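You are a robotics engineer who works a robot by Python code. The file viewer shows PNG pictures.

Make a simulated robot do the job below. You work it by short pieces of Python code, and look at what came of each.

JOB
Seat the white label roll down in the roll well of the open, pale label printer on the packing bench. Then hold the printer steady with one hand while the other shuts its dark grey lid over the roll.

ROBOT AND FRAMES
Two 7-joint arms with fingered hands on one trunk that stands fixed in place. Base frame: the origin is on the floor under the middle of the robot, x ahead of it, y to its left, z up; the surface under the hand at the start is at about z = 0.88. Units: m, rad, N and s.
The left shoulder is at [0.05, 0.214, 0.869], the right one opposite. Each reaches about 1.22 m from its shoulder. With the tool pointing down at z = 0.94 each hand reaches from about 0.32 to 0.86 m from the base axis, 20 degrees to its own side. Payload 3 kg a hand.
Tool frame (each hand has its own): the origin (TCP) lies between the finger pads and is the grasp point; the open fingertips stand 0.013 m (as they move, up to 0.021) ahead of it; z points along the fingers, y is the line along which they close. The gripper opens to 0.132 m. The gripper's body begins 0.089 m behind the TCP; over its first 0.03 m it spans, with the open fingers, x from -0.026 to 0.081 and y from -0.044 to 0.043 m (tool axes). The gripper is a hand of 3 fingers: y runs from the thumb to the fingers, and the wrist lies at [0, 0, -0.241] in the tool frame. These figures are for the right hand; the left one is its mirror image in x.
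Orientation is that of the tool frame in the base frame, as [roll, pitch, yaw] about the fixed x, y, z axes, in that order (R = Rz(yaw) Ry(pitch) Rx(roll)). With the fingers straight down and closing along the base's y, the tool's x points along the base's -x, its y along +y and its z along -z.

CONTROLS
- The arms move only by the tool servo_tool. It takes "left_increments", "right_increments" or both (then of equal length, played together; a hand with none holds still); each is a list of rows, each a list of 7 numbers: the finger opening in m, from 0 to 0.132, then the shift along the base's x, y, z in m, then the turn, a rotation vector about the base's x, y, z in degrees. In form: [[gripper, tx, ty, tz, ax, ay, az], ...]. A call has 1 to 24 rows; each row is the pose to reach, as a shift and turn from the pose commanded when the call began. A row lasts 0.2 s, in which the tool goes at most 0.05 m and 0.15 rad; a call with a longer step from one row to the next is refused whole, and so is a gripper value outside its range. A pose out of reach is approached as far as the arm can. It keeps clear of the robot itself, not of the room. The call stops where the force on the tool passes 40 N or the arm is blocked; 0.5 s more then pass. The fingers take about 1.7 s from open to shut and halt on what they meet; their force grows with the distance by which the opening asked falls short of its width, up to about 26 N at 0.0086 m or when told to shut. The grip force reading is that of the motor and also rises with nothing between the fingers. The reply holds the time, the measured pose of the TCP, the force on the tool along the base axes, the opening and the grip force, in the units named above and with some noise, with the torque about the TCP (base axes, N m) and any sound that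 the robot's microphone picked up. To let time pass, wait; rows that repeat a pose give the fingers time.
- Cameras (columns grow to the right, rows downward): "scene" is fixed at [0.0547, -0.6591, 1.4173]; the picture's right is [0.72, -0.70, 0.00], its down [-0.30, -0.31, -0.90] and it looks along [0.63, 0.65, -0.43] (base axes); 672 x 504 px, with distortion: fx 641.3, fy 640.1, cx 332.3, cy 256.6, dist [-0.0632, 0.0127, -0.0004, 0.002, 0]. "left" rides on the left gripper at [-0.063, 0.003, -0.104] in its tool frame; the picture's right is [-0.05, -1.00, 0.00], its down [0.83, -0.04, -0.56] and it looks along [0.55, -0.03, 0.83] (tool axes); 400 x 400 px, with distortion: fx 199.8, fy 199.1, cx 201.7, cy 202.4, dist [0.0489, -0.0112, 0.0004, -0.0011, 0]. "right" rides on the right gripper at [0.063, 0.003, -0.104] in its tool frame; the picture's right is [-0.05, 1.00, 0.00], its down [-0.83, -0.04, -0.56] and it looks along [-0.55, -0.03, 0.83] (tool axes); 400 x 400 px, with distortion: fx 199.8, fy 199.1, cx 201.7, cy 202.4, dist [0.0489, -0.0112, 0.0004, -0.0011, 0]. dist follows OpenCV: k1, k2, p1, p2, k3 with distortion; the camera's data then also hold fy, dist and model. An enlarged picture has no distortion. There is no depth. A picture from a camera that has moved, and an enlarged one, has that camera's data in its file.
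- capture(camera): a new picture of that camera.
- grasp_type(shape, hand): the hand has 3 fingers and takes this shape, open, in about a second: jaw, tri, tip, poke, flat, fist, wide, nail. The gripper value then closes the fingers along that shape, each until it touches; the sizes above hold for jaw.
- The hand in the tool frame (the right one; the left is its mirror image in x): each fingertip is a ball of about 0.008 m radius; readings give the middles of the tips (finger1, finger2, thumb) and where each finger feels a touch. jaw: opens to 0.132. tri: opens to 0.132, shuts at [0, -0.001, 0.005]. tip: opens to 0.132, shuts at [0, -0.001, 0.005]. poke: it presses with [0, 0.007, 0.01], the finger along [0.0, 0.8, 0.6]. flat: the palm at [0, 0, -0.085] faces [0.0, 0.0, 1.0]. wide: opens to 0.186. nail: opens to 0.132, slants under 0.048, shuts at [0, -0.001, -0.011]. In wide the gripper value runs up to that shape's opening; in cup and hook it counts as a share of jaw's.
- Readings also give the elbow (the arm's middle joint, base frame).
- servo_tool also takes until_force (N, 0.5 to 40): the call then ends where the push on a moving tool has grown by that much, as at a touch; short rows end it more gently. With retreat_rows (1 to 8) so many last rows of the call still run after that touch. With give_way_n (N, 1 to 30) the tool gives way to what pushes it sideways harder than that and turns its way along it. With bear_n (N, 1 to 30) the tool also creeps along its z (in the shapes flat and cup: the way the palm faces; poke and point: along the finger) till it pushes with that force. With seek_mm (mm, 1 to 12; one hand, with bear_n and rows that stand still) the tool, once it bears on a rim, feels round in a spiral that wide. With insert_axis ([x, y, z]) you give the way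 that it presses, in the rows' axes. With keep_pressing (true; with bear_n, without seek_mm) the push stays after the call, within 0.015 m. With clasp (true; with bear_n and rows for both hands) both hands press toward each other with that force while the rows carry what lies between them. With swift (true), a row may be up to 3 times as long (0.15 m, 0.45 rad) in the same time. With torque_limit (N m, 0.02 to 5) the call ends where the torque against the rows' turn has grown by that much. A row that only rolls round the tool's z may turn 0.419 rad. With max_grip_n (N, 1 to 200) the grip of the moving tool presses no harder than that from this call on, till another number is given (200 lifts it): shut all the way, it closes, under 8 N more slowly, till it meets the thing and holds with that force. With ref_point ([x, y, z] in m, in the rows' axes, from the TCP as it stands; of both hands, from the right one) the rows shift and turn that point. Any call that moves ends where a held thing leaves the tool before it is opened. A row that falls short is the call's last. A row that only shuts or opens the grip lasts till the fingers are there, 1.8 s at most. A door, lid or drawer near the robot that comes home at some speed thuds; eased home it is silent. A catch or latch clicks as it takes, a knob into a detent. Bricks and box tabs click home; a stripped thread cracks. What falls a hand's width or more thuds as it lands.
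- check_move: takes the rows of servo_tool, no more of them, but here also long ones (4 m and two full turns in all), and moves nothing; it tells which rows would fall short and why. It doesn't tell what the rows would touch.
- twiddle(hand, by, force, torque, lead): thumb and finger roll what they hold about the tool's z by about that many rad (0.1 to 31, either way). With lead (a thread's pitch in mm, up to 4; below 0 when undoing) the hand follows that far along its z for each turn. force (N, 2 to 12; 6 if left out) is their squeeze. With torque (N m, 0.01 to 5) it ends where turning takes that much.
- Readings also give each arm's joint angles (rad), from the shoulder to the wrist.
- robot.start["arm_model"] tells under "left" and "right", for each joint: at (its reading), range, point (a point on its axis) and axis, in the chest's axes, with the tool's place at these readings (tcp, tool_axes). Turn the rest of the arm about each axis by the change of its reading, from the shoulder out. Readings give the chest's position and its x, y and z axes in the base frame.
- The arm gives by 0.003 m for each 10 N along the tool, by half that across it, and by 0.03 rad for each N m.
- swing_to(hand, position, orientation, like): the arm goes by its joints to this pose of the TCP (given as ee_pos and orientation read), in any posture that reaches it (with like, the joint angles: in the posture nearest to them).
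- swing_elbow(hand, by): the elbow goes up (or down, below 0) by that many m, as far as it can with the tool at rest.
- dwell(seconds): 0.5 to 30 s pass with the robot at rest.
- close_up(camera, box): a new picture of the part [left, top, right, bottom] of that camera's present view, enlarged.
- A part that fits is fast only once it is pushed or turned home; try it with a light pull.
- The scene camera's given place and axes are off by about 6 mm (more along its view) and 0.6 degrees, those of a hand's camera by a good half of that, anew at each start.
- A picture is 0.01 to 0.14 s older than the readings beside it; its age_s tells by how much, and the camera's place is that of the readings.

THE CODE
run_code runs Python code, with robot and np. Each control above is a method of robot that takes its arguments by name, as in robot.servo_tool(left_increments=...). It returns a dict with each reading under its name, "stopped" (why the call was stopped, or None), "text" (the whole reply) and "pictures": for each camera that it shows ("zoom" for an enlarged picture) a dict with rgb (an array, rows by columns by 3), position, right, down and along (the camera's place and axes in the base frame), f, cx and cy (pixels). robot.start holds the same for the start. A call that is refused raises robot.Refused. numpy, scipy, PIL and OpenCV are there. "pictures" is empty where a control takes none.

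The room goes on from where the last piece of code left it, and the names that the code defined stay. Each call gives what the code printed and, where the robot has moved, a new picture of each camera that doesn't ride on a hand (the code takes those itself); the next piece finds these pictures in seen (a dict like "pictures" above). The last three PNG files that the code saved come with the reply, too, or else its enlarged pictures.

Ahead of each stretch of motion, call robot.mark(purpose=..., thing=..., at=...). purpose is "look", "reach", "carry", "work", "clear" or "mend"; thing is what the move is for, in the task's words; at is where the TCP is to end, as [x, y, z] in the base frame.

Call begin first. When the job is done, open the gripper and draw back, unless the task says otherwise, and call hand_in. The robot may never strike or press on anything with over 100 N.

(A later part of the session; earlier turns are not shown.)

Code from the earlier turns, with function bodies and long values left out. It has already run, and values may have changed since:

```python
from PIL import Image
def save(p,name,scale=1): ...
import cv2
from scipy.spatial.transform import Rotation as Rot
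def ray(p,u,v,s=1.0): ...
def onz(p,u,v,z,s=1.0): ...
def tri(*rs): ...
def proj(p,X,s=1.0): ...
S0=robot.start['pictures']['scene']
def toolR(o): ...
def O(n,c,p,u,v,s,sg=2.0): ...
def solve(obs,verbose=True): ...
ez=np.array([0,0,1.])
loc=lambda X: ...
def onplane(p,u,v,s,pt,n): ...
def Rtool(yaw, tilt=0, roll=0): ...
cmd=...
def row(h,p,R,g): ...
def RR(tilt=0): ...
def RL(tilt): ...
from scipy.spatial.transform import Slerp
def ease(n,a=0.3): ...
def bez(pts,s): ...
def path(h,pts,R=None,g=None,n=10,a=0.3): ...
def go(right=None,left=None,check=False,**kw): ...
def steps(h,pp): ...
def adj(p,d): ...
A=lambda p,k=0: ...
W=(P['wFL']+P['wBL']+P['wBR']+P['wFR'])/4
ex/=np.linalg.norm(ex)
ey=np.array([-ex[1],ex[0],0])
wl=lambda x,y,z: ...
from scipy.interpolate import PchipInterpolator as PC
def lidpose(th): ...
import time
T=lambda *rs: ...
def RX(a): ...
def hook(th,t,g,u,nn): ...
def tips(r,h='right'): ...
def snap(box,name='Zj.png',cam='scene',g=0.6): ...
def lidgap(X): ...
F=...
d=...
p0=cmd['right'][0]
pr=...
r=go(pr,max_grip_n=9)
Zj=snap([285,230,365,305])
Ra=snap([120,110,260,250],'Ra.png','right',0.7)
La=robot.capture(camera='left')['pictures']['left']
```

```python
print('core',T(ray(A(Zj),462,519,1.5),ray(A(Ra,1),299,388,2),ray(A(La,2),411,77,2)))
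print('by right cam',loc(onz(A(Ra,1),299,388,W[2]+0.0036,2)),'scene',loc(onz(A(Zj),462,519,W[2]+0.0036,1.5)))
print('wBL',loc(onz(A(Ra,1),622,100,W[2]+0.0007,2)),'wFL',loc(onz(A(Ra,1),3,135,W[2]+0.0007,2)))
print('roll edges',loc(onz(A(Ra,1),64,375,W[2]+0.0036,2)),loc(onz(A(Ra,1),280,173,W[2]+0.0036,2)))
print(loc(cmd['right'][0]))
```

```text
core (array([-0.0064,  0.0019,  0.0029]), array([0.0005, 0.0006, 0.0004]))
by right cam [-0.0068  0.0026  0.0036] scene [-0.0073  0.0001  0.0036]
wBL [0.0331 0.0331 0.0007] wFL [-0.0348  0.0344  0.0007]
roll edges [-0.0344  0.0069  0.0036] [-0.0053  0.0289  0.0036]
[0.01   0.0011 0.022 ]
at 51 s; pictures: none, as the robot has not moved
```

```python
pr=[(wl(0.0097,0.0017,z),RR(t),0.0137) for z,t in((0.0215,6),(0.020,8),(0.0165,8),(0.0135,8),(0.0115,8),(0.010,8),(0.0088,8),(0.0078,8),(0.0068,8))]
r=go(pr,until_force=8);print(tips(r))
Zj=snap([285,235,365,305])
Ra=snap([120,110,260,250],'Ra.png','right',0.7)
La=snap([140,0,270,130],'La.png','left',0.8)
```

```text
time_s: 53.1
left_ee_pos: [0.5659, -0.0118, 0.9435]
left_orientation: [3.112, 0.823, 3.056]
left_contact_force: [-1.1, 0.4, 0.8]
left_ft_torque: [0.08, -0.03, 0.01]
left_gripper_width: 0.1222
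left_grasp_force: 14.6
left_shape: jaw
left_fingertips: [[-0.0124, 0.0645, 0.0061], [0.0121, 0.0634, 0.0066], [-0.0001, -0.0727, 0.0039]]
left_touch: [[-0.0117, 0.0583, 0.006], [0.0115, 0.0581, 0.0065], [-0.0017, -0.0609, -0.0211]]
left_joint angles: [-0.642, 0.068, -0.264, 0.621, 0.466, -0.063, 1.937]
left_elbow: [0.2032, -0.013, 1.3323]
right_ee_pos: [0.6767, -0.0193, 0.9637]
right_orientation: [2.999, 0.007, 1.511]
right_contact_force: [-2.3, 1.0, 6.9]
right_ft_torque: [0.02, -0.13, 0.03]
right_gripper_width: 0.013
right_grasp_force: 0.0
right_shape: jaw
right_fingertips: [[0.0119, 0.0139, 0.0054], [-0.0121, 0.0139, 0.005], [0.0004, -0.0161, 0.0043]]
right_touch: [[0.0104, 0.0171, 0.0082], [-0.0114, 0.0165, 0.0083], [0.0014, -0.0083, 0.006]]
right_joint angles: [-0.209, 0.211, -0.096, 0.298, 0.105, 0.393, 0.36]
right_elbow: [0.4164, -0.0773, 1.3518]
right joints allow a turn about the tool's z of: [2.618, -3.491]
chest position: [-0.0, 0.0005, 0.9535]
chest axes: [[1.0, 0.0, 0.0001], [0.0, 1.0, 0.0], [-0.0001, 0.0, 1.0]]
[[ 0.0238  0.0131  0.0047]
 [ 0.0237 -0.0109  0.0052]
 [-0.0061  0.0016  0.0016]]
at 53 s; pictures: scene, Zj.png, Ra.png, La.png
```

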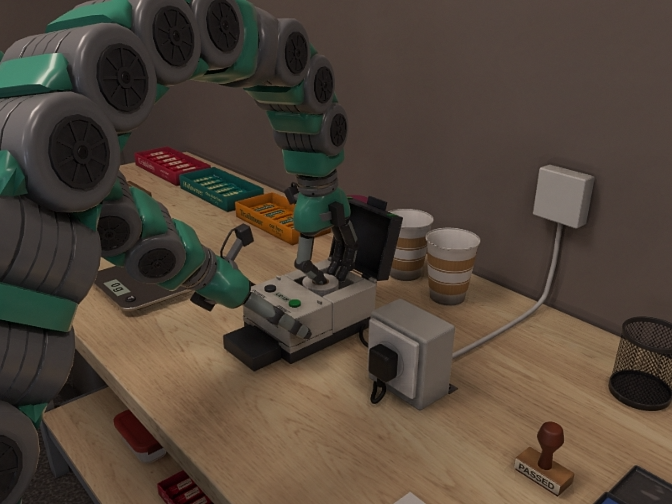

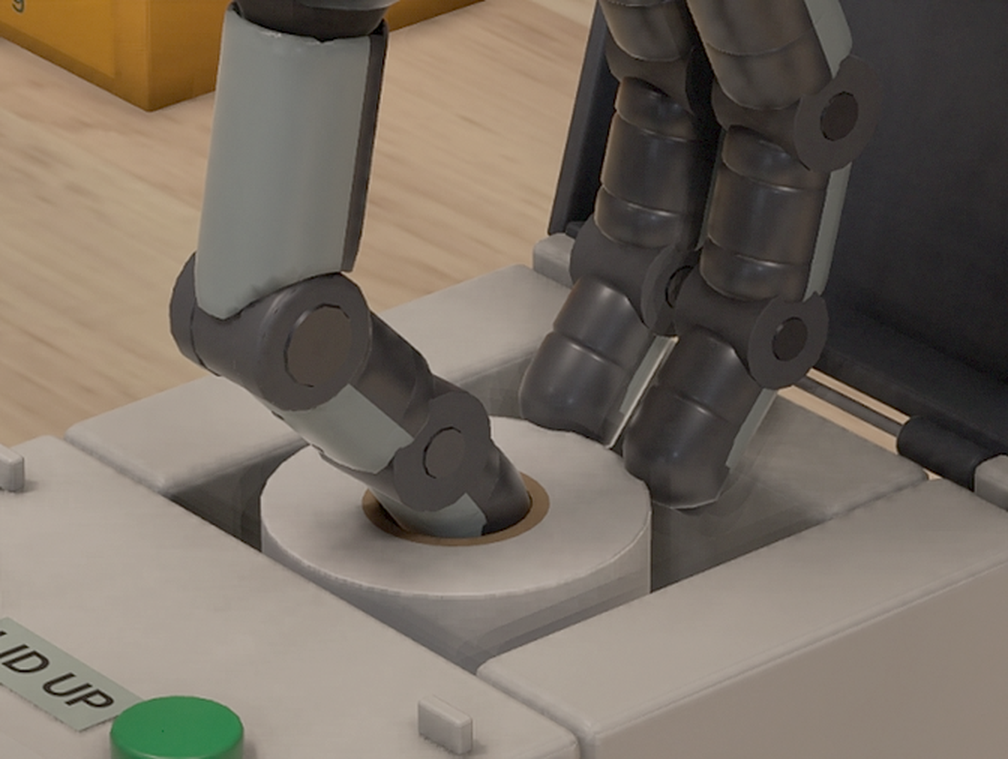

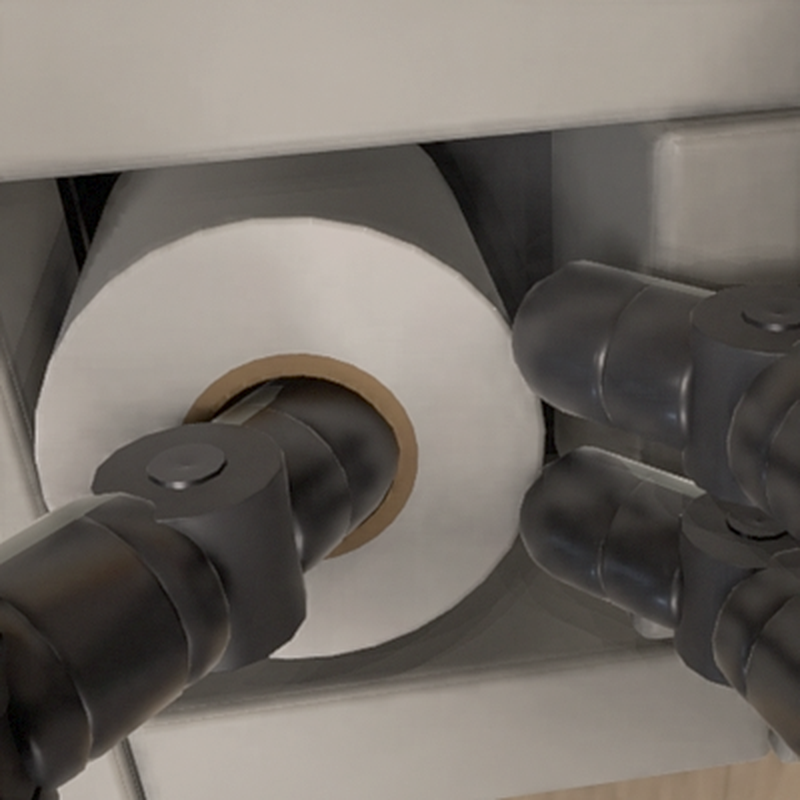

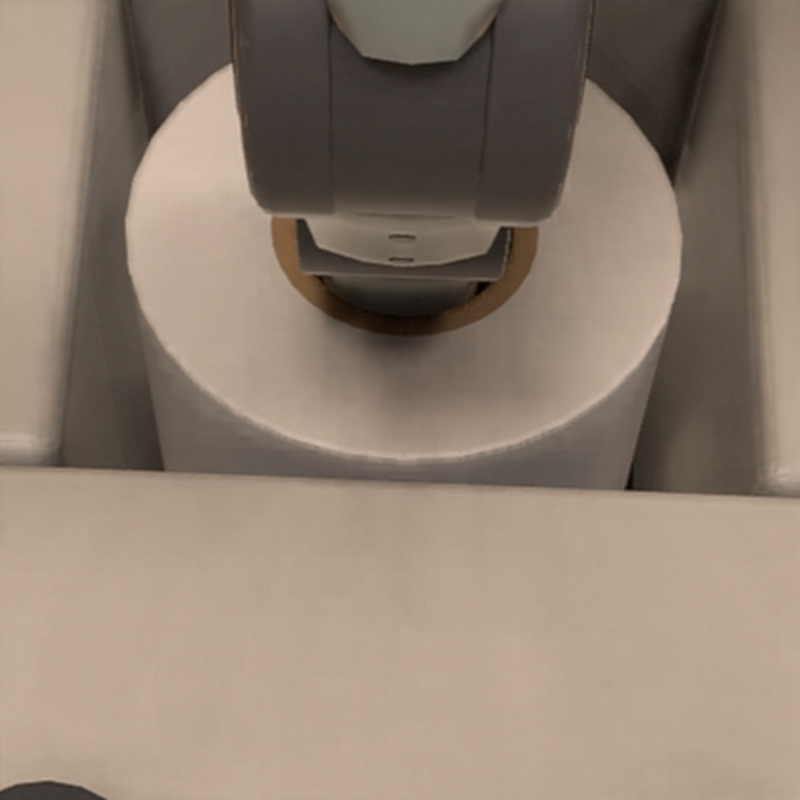

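```python
p0=cmd['right'][0]
pr=[(p0-ez*0.001,RR(8),0.0),(p0-ez*0.0018,RR(8),0.0),(p0-ez*0.0018,RR(8),0.0)]
r=go(pr,max_grip_n=6);print(tips(r))
Zj=snap([285,235,365,305])
Ra=snap([120,110,260,250],'Ra.png','right',0.7)
```

```text
time_s: 54.0
left_ee_pos: [0.5659, -0.0118, 0.9435]
left_orientation: [3.112, 0.825, 3.056]
left_contact_force: [-0.2, 0.4, 0.3]
left_ft_torque: [0.1, -0.03, -0.04]
left_gripper_width: 0.1222
left_grasp_force: 15.0
left_shape: jaw
left_fingertips: [[-0.0124, 0.0645, 0.0061], [0.0121, 0.0634, 0.0066], [-0.0001, -0.0727, 0.0039]]
left_touch: [[-0.0128, 0.0583, 0.0071], [0.0112, 0.0579, 0.0055], [-0.0024, -0.0614, -0.0203]]
left_joint angles: [-0.642, 0.068, -0.264, 0.621, 0.466, -0.063, 1.937]
left_elbow: [0.2032, -0.013, 1.3323]
right_ee_pos: [0.6771, -0.0186, 0.9624]
right_orientation: [2.999, 0.007, 1.511]
right_contact_force: [-1.3, -1.7, 7.3]
right_ft_torque: [0.0, -0.09, -0.04]
right_gripper_width: 0.0137
right_grasp_force: 6.2
right_shape: jaw
right_fingertips: [[0.0128, 0.0128, 0.0035], [-0.0124, 0.0126, 0.0041], [0.0001, -0.0148, 0.0038]]
right_touch: [[0.0114, 0.0133, 0.0051], [-0.0102, 0.0117, 0.0051], [0.0016, -0.0079, 0.0055]]
right_joint angles: [-0.209, 0.211, -0.096, 0.298, 0.105, 0.393, 0.361]
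right_elbow: [0.4156, -0.0768, 1.3503]
right joints allow a turn about the tool's z of: [2.618, -3.491]
chest position: [-0.0, 0.0005, 0.9535]
chest axes: [[1.0, -0.0001, 0.0001], [0.0001, 1.0, 0.0], [-0.0001, 0.0, 1.0]]
[[ 0.0228  0.0147  0.0051]
 [ 0.0227 -0.0105  0.0046]
 [-0.0045  0.002   0.0009]]
at 54 s; pictures: scene, Zj.png, Ra.png
```

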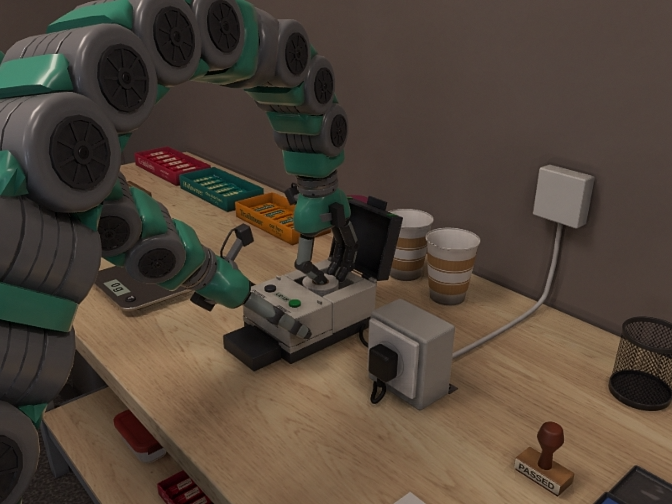

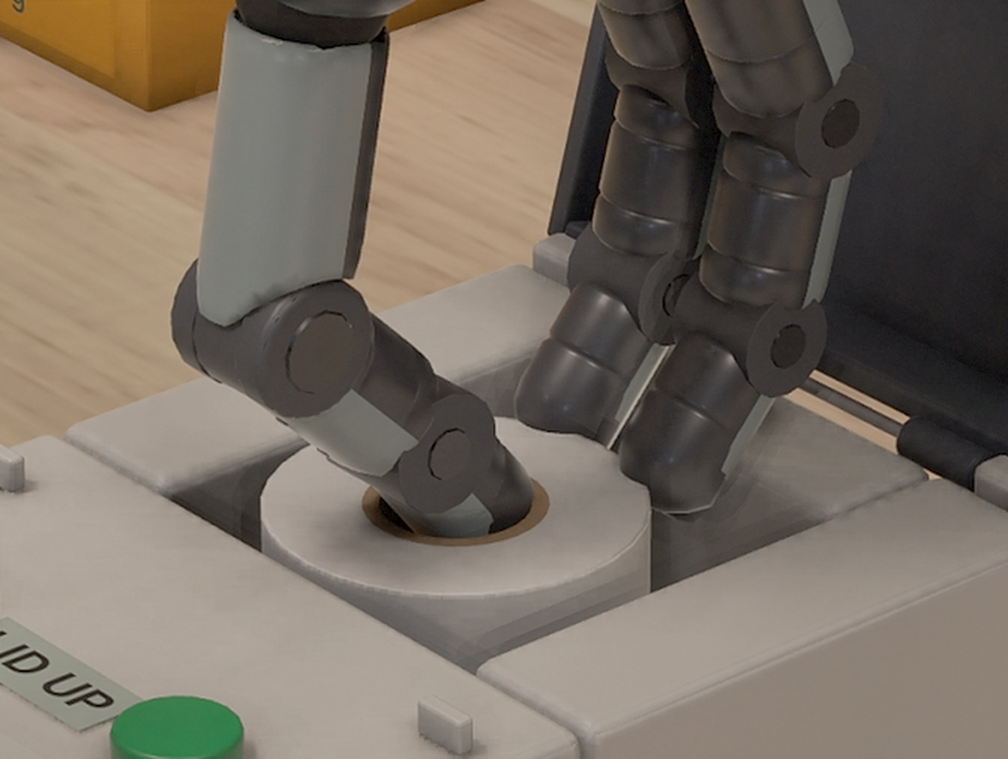

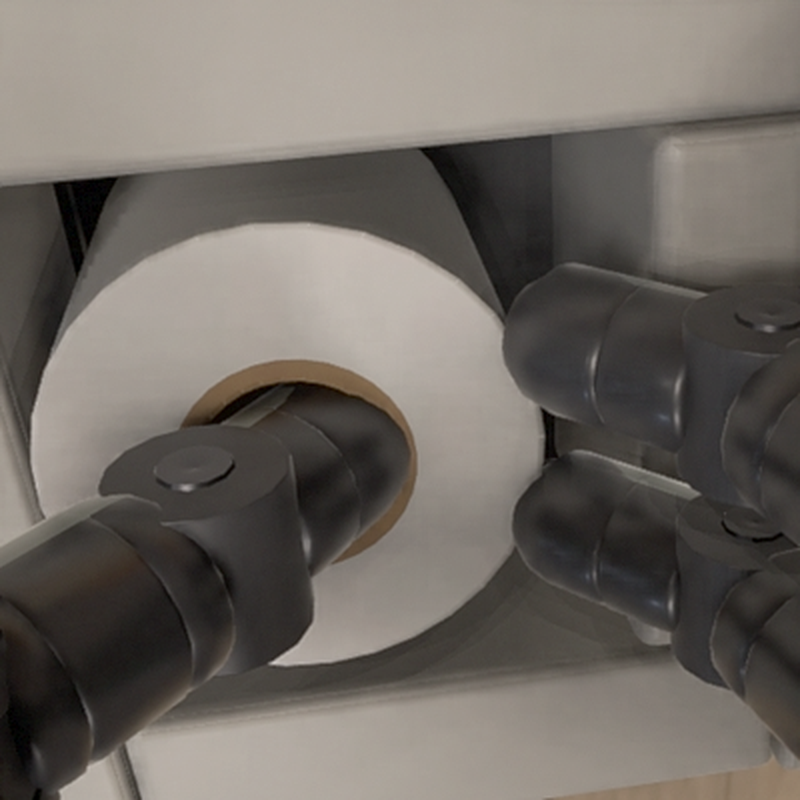

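```python
p0=cmd['right'][0]
d=((0.0006,0.0015),(0.0015,0.003),(0.0028,0.005),(0.004,0.008),(0.005,0.012),(0.0058,0.017),(0.0062,0.022),(0.0064,0.026))
pr=[(p0+ex*a+ez*b,RR(8),0.0) for a,b in d]
r=go(pr,max_grip_n=6);print(tips(r))
Zj=snap([285,225,365,305])
Ra=snap([120,110,260,250],'Ra.png','right',0.7)
La=robot.capture(camera='left')['pictures']['left'];save(La,'La.png',2)
```

```text
time_s: 55.9
left_ee_pos: [0.5658, -0.0117, 0.9435]
left_orientation: [3.112, 0.825, 3.056]
left_contact_force: [-1.2, 1.0, 0.1]
left_ft_torque: [0.11, -0.04, -0.01]
left_gripper_width: 0.1222
left_grasp_force: 14.9
left_shape: jaw
left_fingertips: [[-0.0124, 0.0645, 0.0061], [0.0121, 0.0634, 0.0066], [-0.0001, -0.0727, 0.0039]]
left_touch: [[-0.0117, 0.0582, 0.006], [0.0109, 0.0585, 0.0064], [-0.0019, -0.0607, -0.0204]]
left_joint angles: [-0.642, 0.068, -0.264, 0.621, 0.466, -0.063, 1.937]
left_elbow: [0.2032, -0.013, 1.3323]
right_ee_pos: [0.6838, -0.0179, 0.9852]
right_orientation: [3.001, 0.005, 1.511]
right_contact_force: [0.6, -0.1, -1.1]
right_ft_torque: [-0.05, 0.0, 0.05]
right_gripper_width: 0.0127
right_grasp_force: 6.2
right_shape: jaw
right_fingertips: [[0.0118, 0.0128, 0.0054], [-0.0124, 0.0126, 0.0041], [0.0001, -0.0148, 0.0038]]
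right_touch: [[0.0101, 0.0079, 0.0045], [-0.0089, 0.0076, 0.0051], [0.0012, -0.0076, 0.0049]]
right_joint angles: [-0.202, 0.215, -0.094, 0.274, 0.098, 0.421, 0.361]
right_elbow: [0.4174, -0.0783, 1.3541]
right joints allow a turn about the tool's z of: [2.618, -3.491]
chest position: [0.0001, 0.0005, 0.9535]
chest axes: [[1.0, 0.0, 0.0], [0.0, 1.0, 0.0], [0.0, 0.0, 1.0]]
[[ 0.0297  0.0148  0.026 ]
 [ 0.0293 -0.0094  0.0274]
 [ 0.0021  0.0031  0.0238]]
at 56 s; pictures: scene, Zj.png, Ra.png, La.png
```

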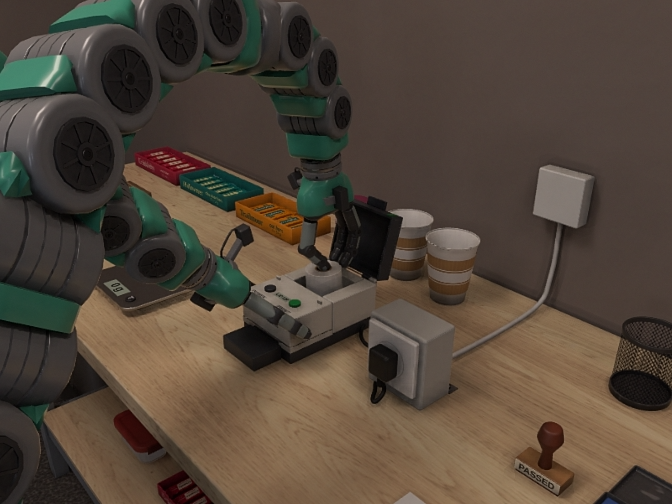

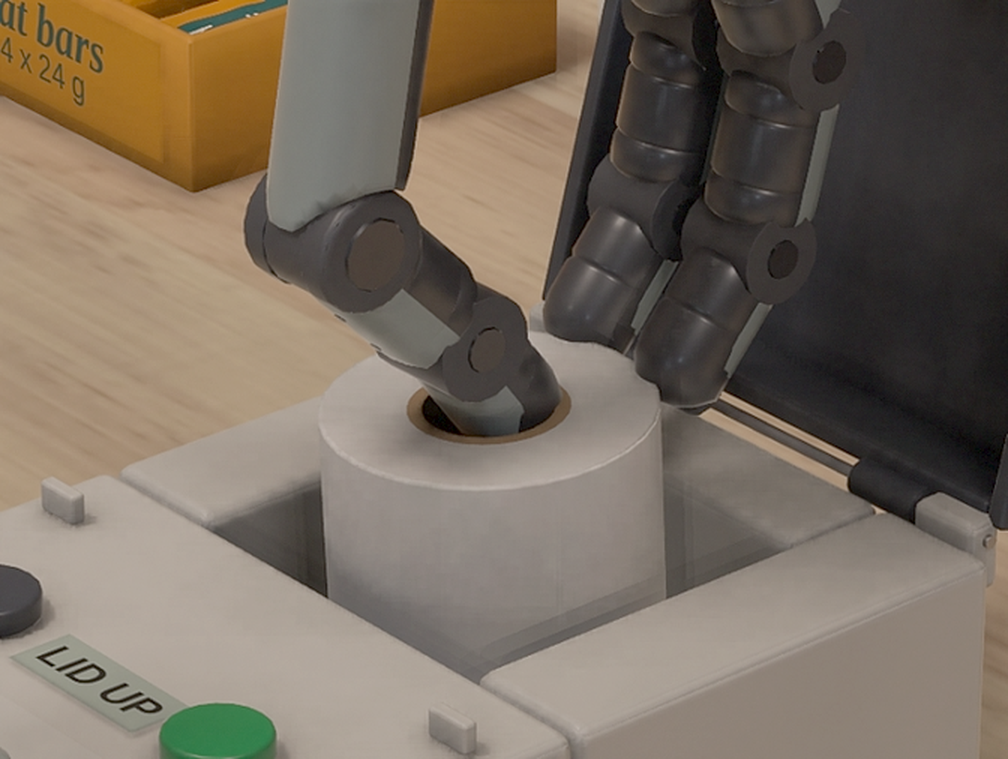

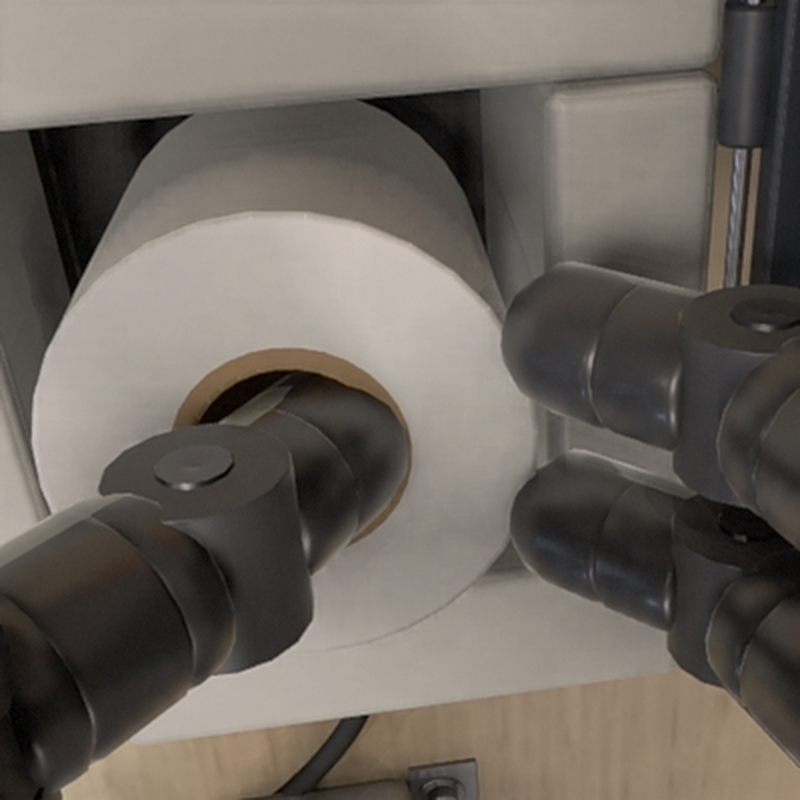

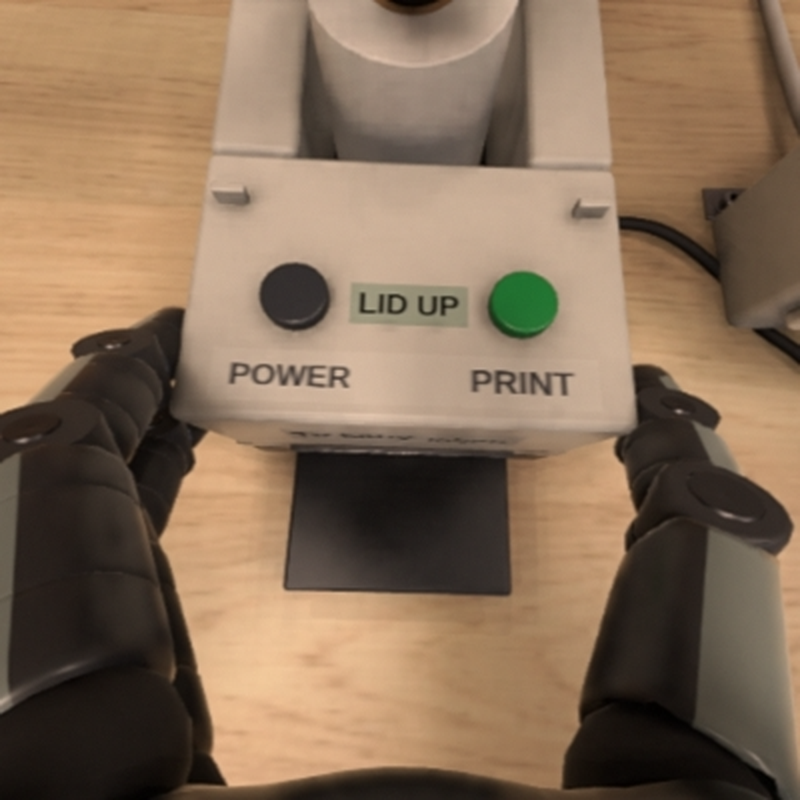

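```python
a=robot.close_up(camera='right',box=[130,130,240,240]);time.sleep(1.5)
b=robot.close_up(camera='right',box=[130,130,240,240])
print(a.get('time_s'),b.get('time_s'),b['text'][:300])
ia=a['pictures']['zoom']['rgb'];ib=b['pictures']['zoom']['rgb']
ga=cv2.cvtColor(ia,cv2.COLOR_RGB2GRAY).astype(np.float32);gb=cv2.cvtColor(ib,cv2.COLOR_RGB2GRAY).astype(np.float32)
def edge(g,col,r0,r1):
    pr_=cv2.GaussianBlur(g,(0,0),1.2)[r0:r1,col-4:col+5].mean(1);d=np.abs(np.gradient(pr_));i=d.argmax();w=d[max(i-2,0):i+3];return r0+max(i-2,0)+(w*np.arange(len(w))).sum()/w.sum()
Image.fromarray(np.hstack([ia,ib])).resize((1400,700),Image.LANCZOS).save('cmp.png')
print([(round(edge(ga,c,r0,r1),2),round(edge(gb,c,r0,r1),2)) for c,r0,r1 in((140,40,90),(150,130,160))])
```

```text
None None 3.64 times; it has an f, cx and cy of its own
[(np.float64(62.2), np.float64(62.21)), (np.float64(148.83), np.float64(148.83))]
at 56 s; pictures: cmp.png
```

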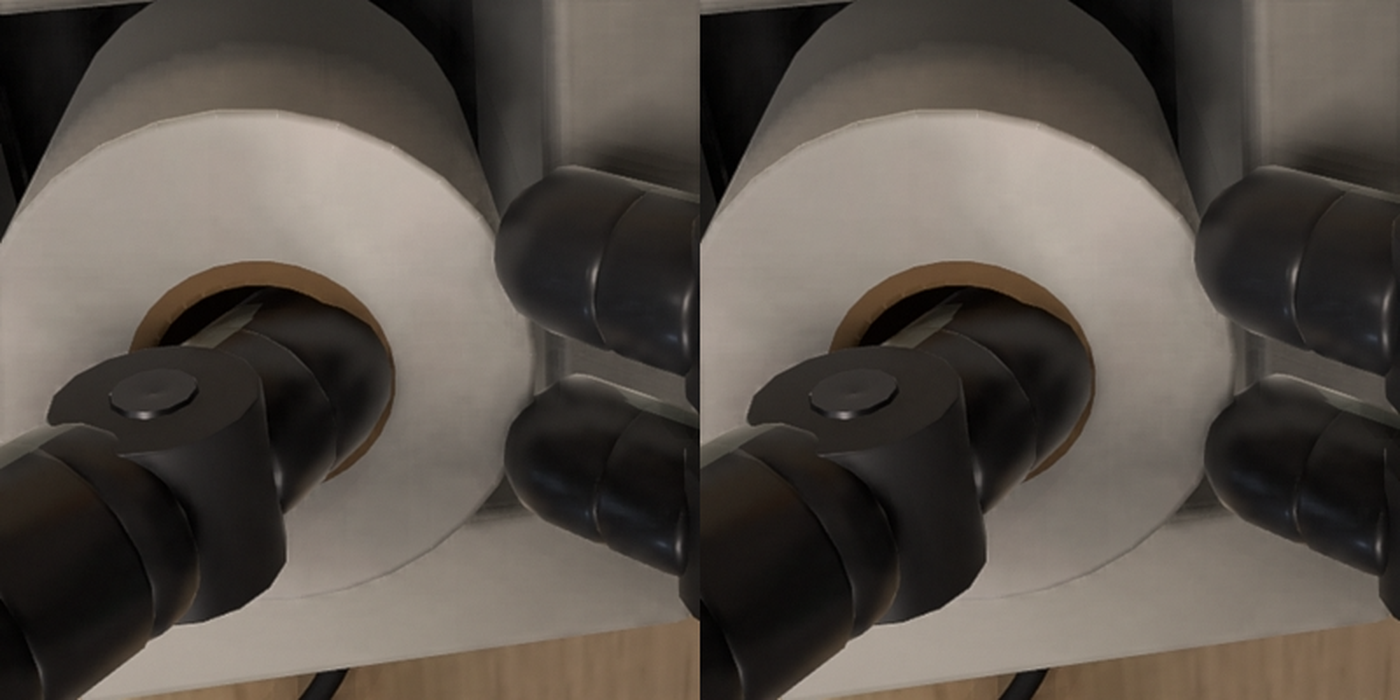

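```python
p0=cmd['right'][0]
pr=path('right',[p0+ez*0.042-ex*0.001],RR(6),0.0,n=7,a=0.4)
r=go(pr);print(tips(r))
b=robot.close_up(camera='right',box=[130,130,240,240]);ib=b['pictures']['zoom']['rgb'];gb=cv2.cvtColor(ib,cv2.COLOR_RGB2GRAY).astype(np.float32)
Image.fromarray(np.hstack([ia,ib])).resize((1400,700),Image.LANCZOS).save('cmp.png')
print([(round(edge(ga,c,r0,r1),2),round(edge(gb,c,r0,r1),2)) for c,r0,r1 in((140,40,90),(150,130,160))])
Zj=snap([275,205,375,305])
```

```text
time_s: 57.7
left_ee_pos: [0.5658, -0.0117, 0.9435]
left_orientation: [3.113, 0.827, 3.057]
left_contact_force: [-1.6, 0.5, 0.0]
left_ft_torque: [0.12, -0.01, -0.04]
left_gripper_width: 0.1226
left_grasp_force: 14.7
left_shape: jaw
left_fingertips: [[-0.0124, 0.0645, 0.0061], [0.0122, 0.0636, 0.0075], [-0.0001, -0.0727, 0.0039]]
left_touch: [[-0.0121, 0.058, 0.0058], [0.0107, 0.0578, 0.006], [-0.0017, -0.0605, -0.0205]]
left_joint angles: [-0.642, 0.068, -0.264, 0.621, 0.466, -0.063, 1.937]
left_elbow: [0.2032, -0.013, 1.3323]
right_ee_pos: [0.6818, -0.019, 1.0281]
right_orientation: [3.029, 0.004, 1.513]
right_contact_force: [-0.8, 0.6, 0.4]
right_ft_torque: [0.01, -0.04, 0.02]
right_gripper_width: 0.0127
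right_grasp_force: 6.3
right_shape: jaw
right_fingertips: [[0.0118, 0.0128, 0.0054], [-0.0124, 0.0126, 0.0041], [0.0001, -0.0148, 0.0038]]
right_touch: [[0.0105, 0.0063, 0.0052], [-0.0094, 0.007, 0.0053], [0.0012, -0.0087, 0.0056]]
right_joint angles: [-0.195, 0.216, -0.087, 0.234, 0.096, 0.48, 0.36]
right_elbow: [0.4152, -0.0868, 1.3718]
right joints allow a turn about the tool's z of: [2.618, -3.316]
chest position: [0.0001, 0.0005, 0.9535]
chest axes: [[1.0, 0.0, 0.0], [0.0, 1.0, 0.0], [0.0, 0.0, 1.0]]
[[ 0.0276  0.0136  0.0685]
 [ 0.0273 -0.0106  0.0699]
 [ 0.      0.0019  0.0671]]
[(np.float64(62.2), np.float64(61.13)), (np.float64(148.83), np.float64(147.9))]
at 58 s; pictures: scene, cmp.png, Zj.png
```

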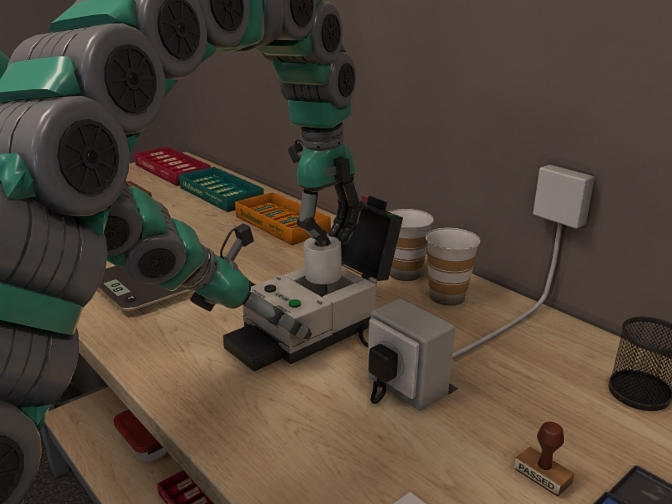

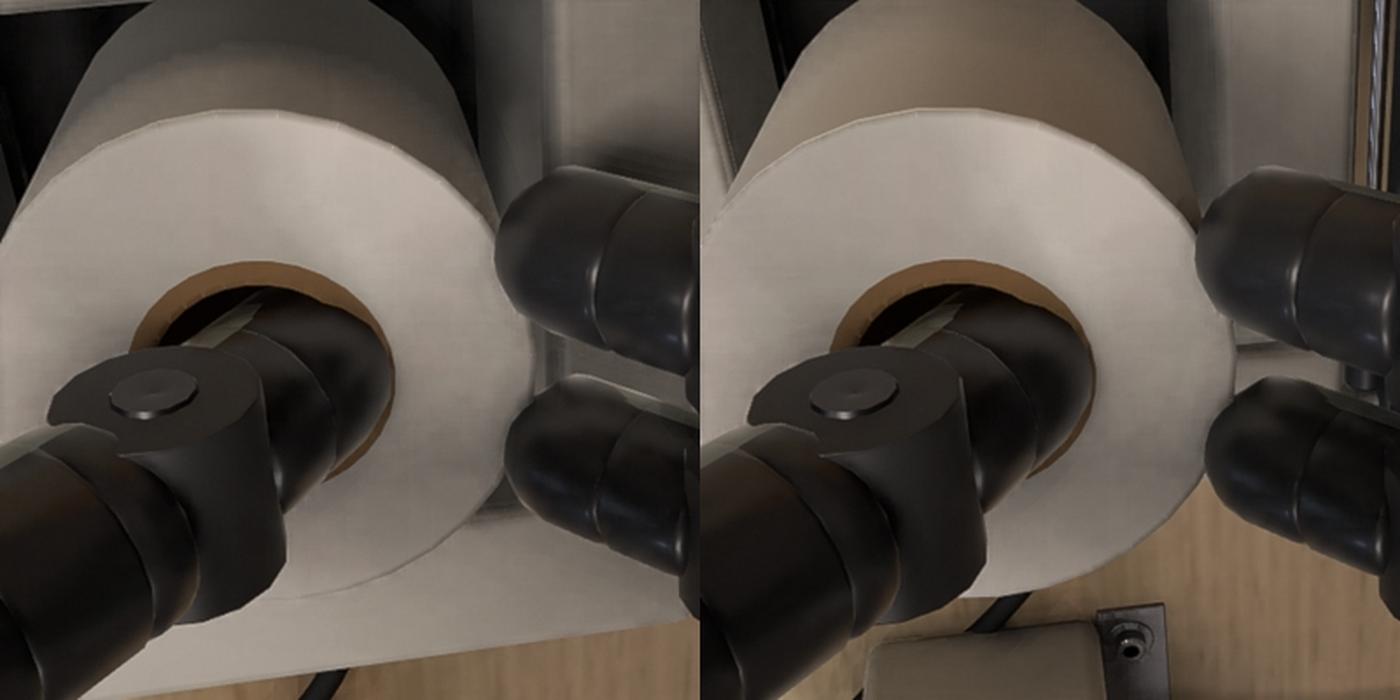

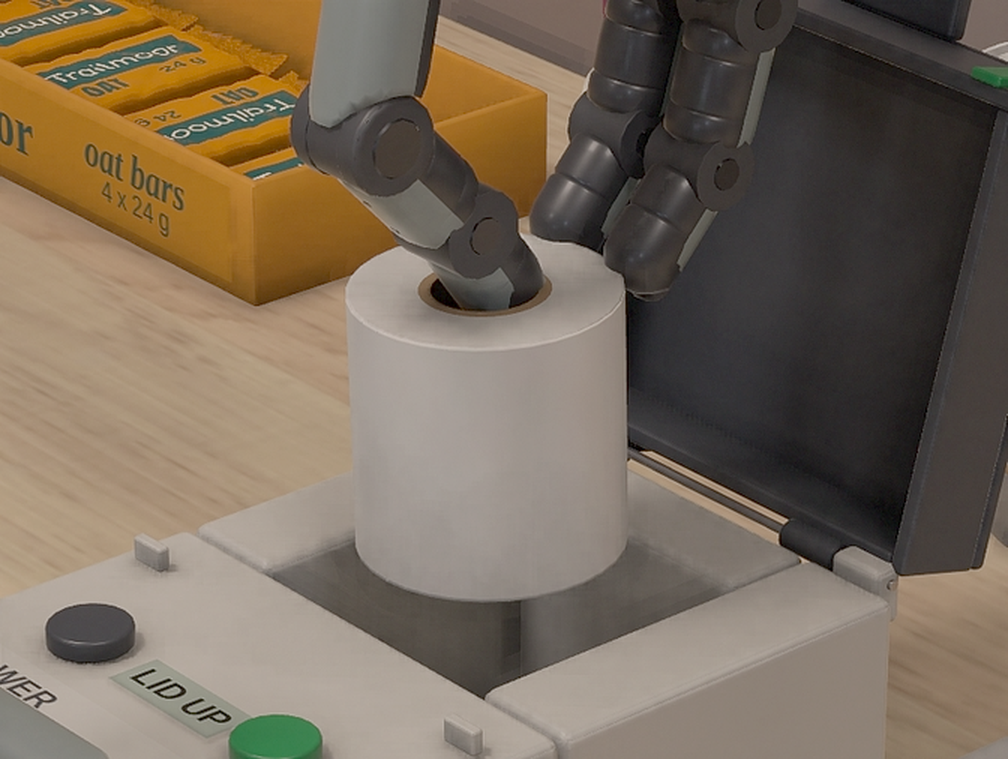

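```python
SP=np.array([0.507,-0.281])
pr=path('right',[[0.678,-0.03,1.07],[0.62,-0.16,1.075],[0.51,-0.27,1.09],[SP[0],SP[1],1.04],[SP[0],SP[1],0.948]],RR(5.5),0.0,n=17,a=0.3)
bad=False
for q in pr:
    c=q[0]-ex*0.016;zb=q[0][2]-0.059
    over=(0.555-0.035<c[0]<0.70 and -0.305<c[1]<-0.125)
    print(np.round(c[:2],3),round(zb,3),over); bad|=over and zb<0.993
t=go(pr,check=True);print(steps('right',pr),t)
if t.startswith('every') and not bad:
    robot.mark(purpose='mend',thing='white label roll',at=[0.507,-0.281,0.941])
    r=go(pr)
    p0=cmd['right'][0]
    if not r['stopped']:
        r=go([(p0-ez*z,RR(5.5),0.0) for z in (0.002,0.004,0.0055,0.007,0.0085,0.010)],until_force=3)
    Ra=robot.capture(camera='right')['pictures']['right'];save(Ra,'Ra.png',2)
    Zj=snap([270,340,420,490])
```

```text
[ 0.666 -0.02 ] 0.973 False
[ 0.663 -0.025] 0.98 False
[ 0.657 -0.039] 0.989 False
[ 0.645 -0.06 ] 0.998 False
[ 0.63  -0.087] 1.004 False
[ 0.613 -0.114] 1.008 False
[ 0.595 -0.141] 1.01 True
[ 0.576 -0.168] 1.011 True
[ 0.557 -0.195] 1.009 True
[ 0.538 -0.22 ] 1.003 True
[ 0.519 -0.244] 0.993 False
[ 0.503 -0.265] 0.973 False
[ 0.494 -0.276] 0.945 False
[ 0.492 -0.279] 0.92 False
[ 0.491 -0.28 ] 0.902 False
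[ 0.491 -0.28 ] 0.893 False
[ 0.491 -0.28 ] 0.889 False
(np.float64(0.03260272213572406), 0.0007032428699767384) every row is in reach
right fingertips at the last pose, as now bent (base frame): [[0.522, -0.27, 0.943], [0.52, -0.294, 0.945], [0.493, -0.28, 0.942]]
time_s: 61.2
left_ee_pos: [0.5657, -0.0116, 0.9435]
left_orientation: [3.11, 0.826, 3.053]
left_contact_force: [-0.5, 0.6, 0.7]
left_ft_torque: [0.03, -0.05, -0.02]
left_gripper_width: 0.1221
left_grasp_force: 14.7
left_shape: jaw
left_fingertips: [[-0.0122, 0.0641, 0.0064], [0.0122, 0.0628, 0.0072], [-0.0001, -0.0727, 0.0039]]
left_touch: [[-0.0124, 0.058, 0.0052], [0.0118, 0.058, 0.006], [-0.0023, -0.0607, -0.019]]
left_joint angles: [-0.644, 0.068, -0.265, 0.621, 0.466, -0.063, 1.937]
left_elbow: [0.2031, -0.0143, 1.3272]
right_ee_pos: [0.5068, -0.2798, 0.9662]
right_orientation: [3.043, 0.001, 1.515]
right_contact_force: [-0.6, -0.1, 0.4]
right_ft_torque: [-0.02, 0.01, 0.01]
right_gripper_width: 0.0008
right_grasp_force: 0.6
right_shape: jaw
right_fingertips: [[0.0118, 0.0077, 0.0049], [-0.0118, 0.0089, 0.0063], [0.0002, -0.009, 0.0042]]
right_joint angles: [0.11, 0.056, 0.058, 0.496, -0.138, 0.3, 0.005]
right_elbow: [0.2871, -0.2641, 1.4126]
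right joints allow a turn about the tool's z of: [2.618, -3.491]
chest position: [0.0001, 0.0005, 0.9535]
chest axes: [[1.0, 0.0, 0.0], [0.0, 1.0, 0.0], [0.0, 0.0, 1.0]]
stopped in row 16 (right hand): the held thing left the tool; the commanded pose is now the measured one
at 61 s; pictures: scene, Ra.png, Zj.png
```

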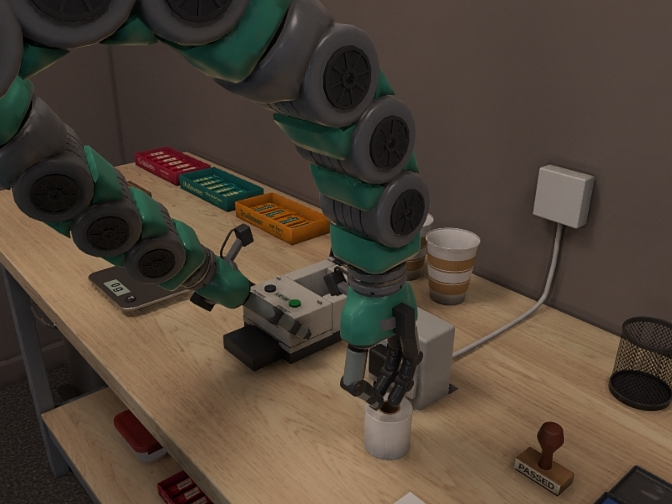

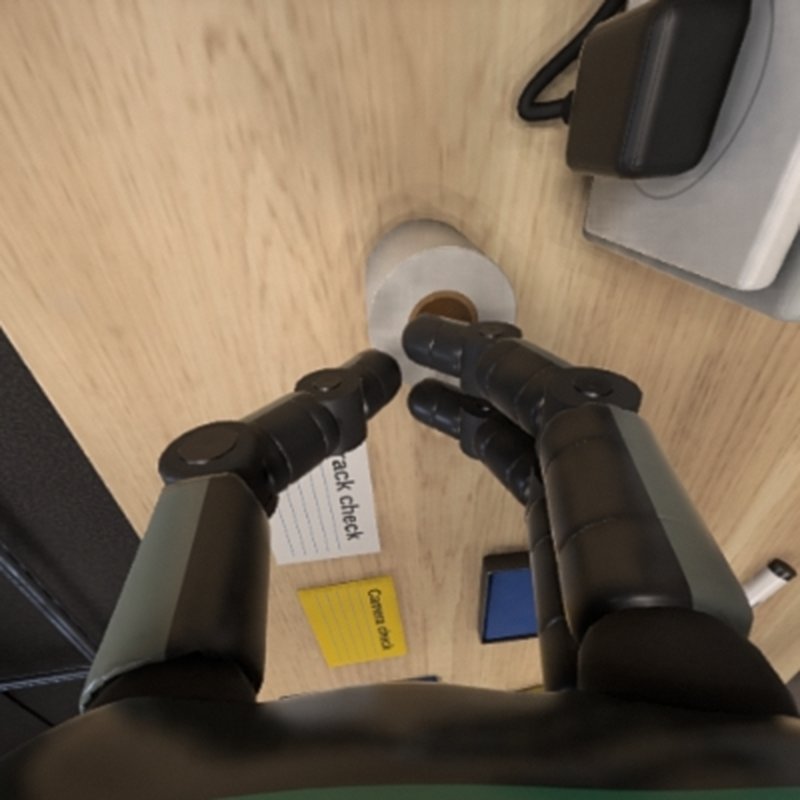

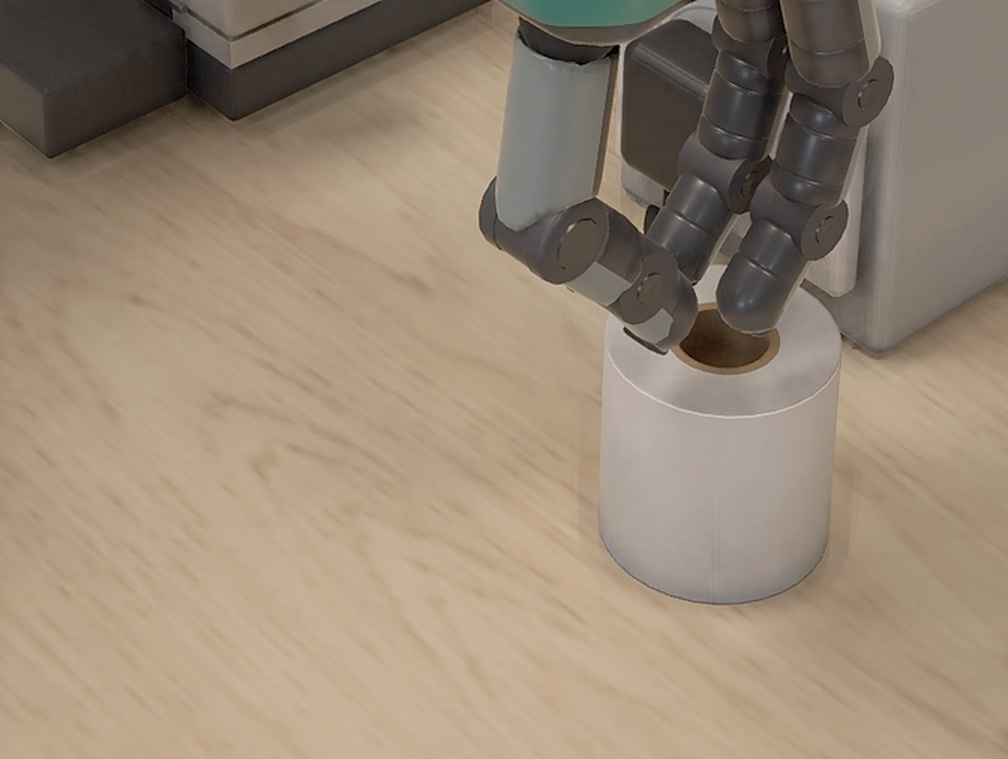

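```python
Zr=snap([160,90,290,220],'Zr.png','right',0.8)
zt_=0.8828+0.054
print('top scene',onz(A(Zj),724,339,zt_,1.5),'tri',tri(ray(A(Zj),724,339,1.5),ray(A(Ra,1),444,323,2)))
print('edges',[onz(A(Ra,1),u,v,zt_,2) for u,v in((369,320),(517,312),(445,246))])
print('plug',tri(ray(A(Ra,1),570,168,2),ray(A(S0),388,381)),onz(A(Ra,1),622,176,0.955,2),onz(A(Ra,1),570,168,0.92,2))
print('faceplate',onz(A(Ra,1),586,232,0.895,2),onz(A(Ra,1),750,290,0.975,2),'cable',onz(A(Ra,1),520,108,0.885,2))
print('paper',onz(A(Ra,1),380,552,0.8828,2),onz(A(Ra,1),368,445,0.8828,2))
```

```text
top scene [ 0.5271 -0.276   0.9368] tri (array([ 0.5283, -0.2746,  0.9352]), [0.0003879208075133656, 0.00038792080751334773])
edges [array([ 0.5004, -0.2682,  0.9368]), array([ 0.5552, -0.2737,  0.9368]), array([ 0.5295, -0.2466,  0.9368])]
plug (array([ 0.5754, -0.2315,  0.9261]), [0.0012194872837363055, 0.0012194872837363127]) [ 0.5757 -0.2314  0.955 ] [ 0.577  -0.2315  0.92  ]
faceplate [ 0.5989 -0.2596  0.895 ] [ 0.6055 -0.2613  0.975 ] cable [ 0.5705 -0.2128  0.885 ]
paper [ 0.4768 -0.4737  0.8828] [ 0.4847 -0.3693  0.8828]
at 61 s; pictures: Zr.png
```

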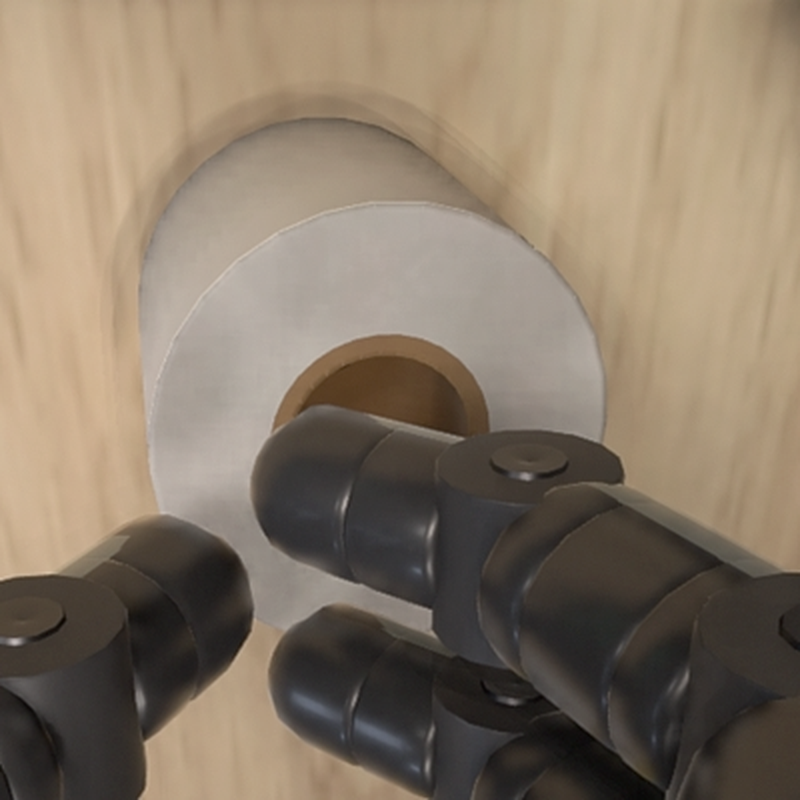

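```python
B=np.array([0.528,-0.2745,0.910])
def tcp_for(Bc,R): return np.array(Bc)-R.apply([0,0,0.005])
pf=tcp_for(B,RX(50));p0,R0_,_=cmd['right']
n=13;s=ease(n,0.25);Rs=Slerp([0,1],Rot.concatenate([R0_,RX(50)]))(np.clip(s,0,1))
fx=PC([0,2,6,13],[0,0.25,1,1]);fz=PC([0,5,7,11,13],[0,0,0.12,0.88,1])
pr=[]
for i in range(n):
    k=i+1;p=np.array([p0[0]+(pf[0]-p0[0])*fx(k),p0[1]+(pf[1]-p0[1])*s[i]-0.008*np.sin(np.pi*s[i]),p0[2]+(pf[2]-p0[2])*fz(k)])
    pr.append((p,Rs[i],min(0.076,0.019*k)))
t=go(pr,check=True);print(steps('right',pr),t);assert t.startswith('every')
robot.mark(purpose='mend',thing='white label roll',at=[float(x) for x in pf])
r=go(pr)
Ra=robot.capture(camera='right')['pictures']['right'];save(Ra,'Ra.png',2)
Zj=snap([320,350,470,490])
def tipsb(r,h='right'):
    p=np.array(r[h+'_ee_pos']);R=toolR(r[h+'_orientation'])
    return np.array([(p+R@np.array(t)) for t in r[h+'_fingertips']])
print(pf,tipsb(r))
```

```text
(np.float64(0.012317718012293309), 0.0871114172565987) every row is in reach
right fingertips at the last pose, as now bent (base frame): [[0.536, -0.266, 0.919], [0.537, -0.281, 0.9], [0.519, -0.274, 0.911]]
time_s: 64.2
left_ee_pos: [0.5647, -0.0121, 0.9419]
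left_orientation: [3.108, 0.826, 3.051]
left_contact_force: [-1.1, 1.3, -0.7]
left_ft_torque: [0.1, 0.0, -0.01]
left_gripper_width: 0.1221
left_grasp_force: 15.5
left_shape: jaw
left_fingertips: [[-0.0122, 0.0641, 0.0064], [0.0122, 0.0628, 0.0072], [-0.0001, -0.0727, 0.0039]]
left_touch: [[-0.0124, 0.0581, 0.0044], [0.0108, 0.059, 0.0067], [-0.0021, -0.0617, -0.0192]]
left_joint angles: [-0.644, 0.068, -0.265, 0.621, 0.468, -0.063, 1.937]
left_elbow: [0.2031, -0.0143, 1.3272]
right_ee_pos: [0.5274, -0.2777, 0.9129]
right_orientation: [-3.139, -0.873, 1.512]
right_contact_force: [0.0, -0.2, 0.0]
right_ft_torque: [0.02, 0.01, 0.01]
right_gripper_width: 0.0757
right_grasp_force: 0.0
right_shape: jaw
right_fingertips: [[0.0124, 0.046, 0.0041], [-0.0124, 0.0452, 0.0052], [0.0002, -0.0471, 0.0037]]
right_joint angles: [0.152, 0.18, 0.52, 0.382, -0.126, 0.449, -0.483]
right_elbow: [0.3118, -0.4941, 1.2444]
right joints allow a turn about the tool's z of: [4.014, -2.618]
chest position: [0.0001, 0.0005, 0.9535]
chest axes: [[1.0, 0.0, 0.0], [0.0, 1.0, 0.0], [0.0, 0.0, 1.0]]
[ 0.5278 -0.2783  0.9132] [[ 0.574  -0.2692  0.9197]
 [ 0.5723 -0.2842  0.9   ]
 [ 0.4805 -0.2721  0.9108]]
at 64 s; pictures: scene, Ra.png, Zj.png
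```

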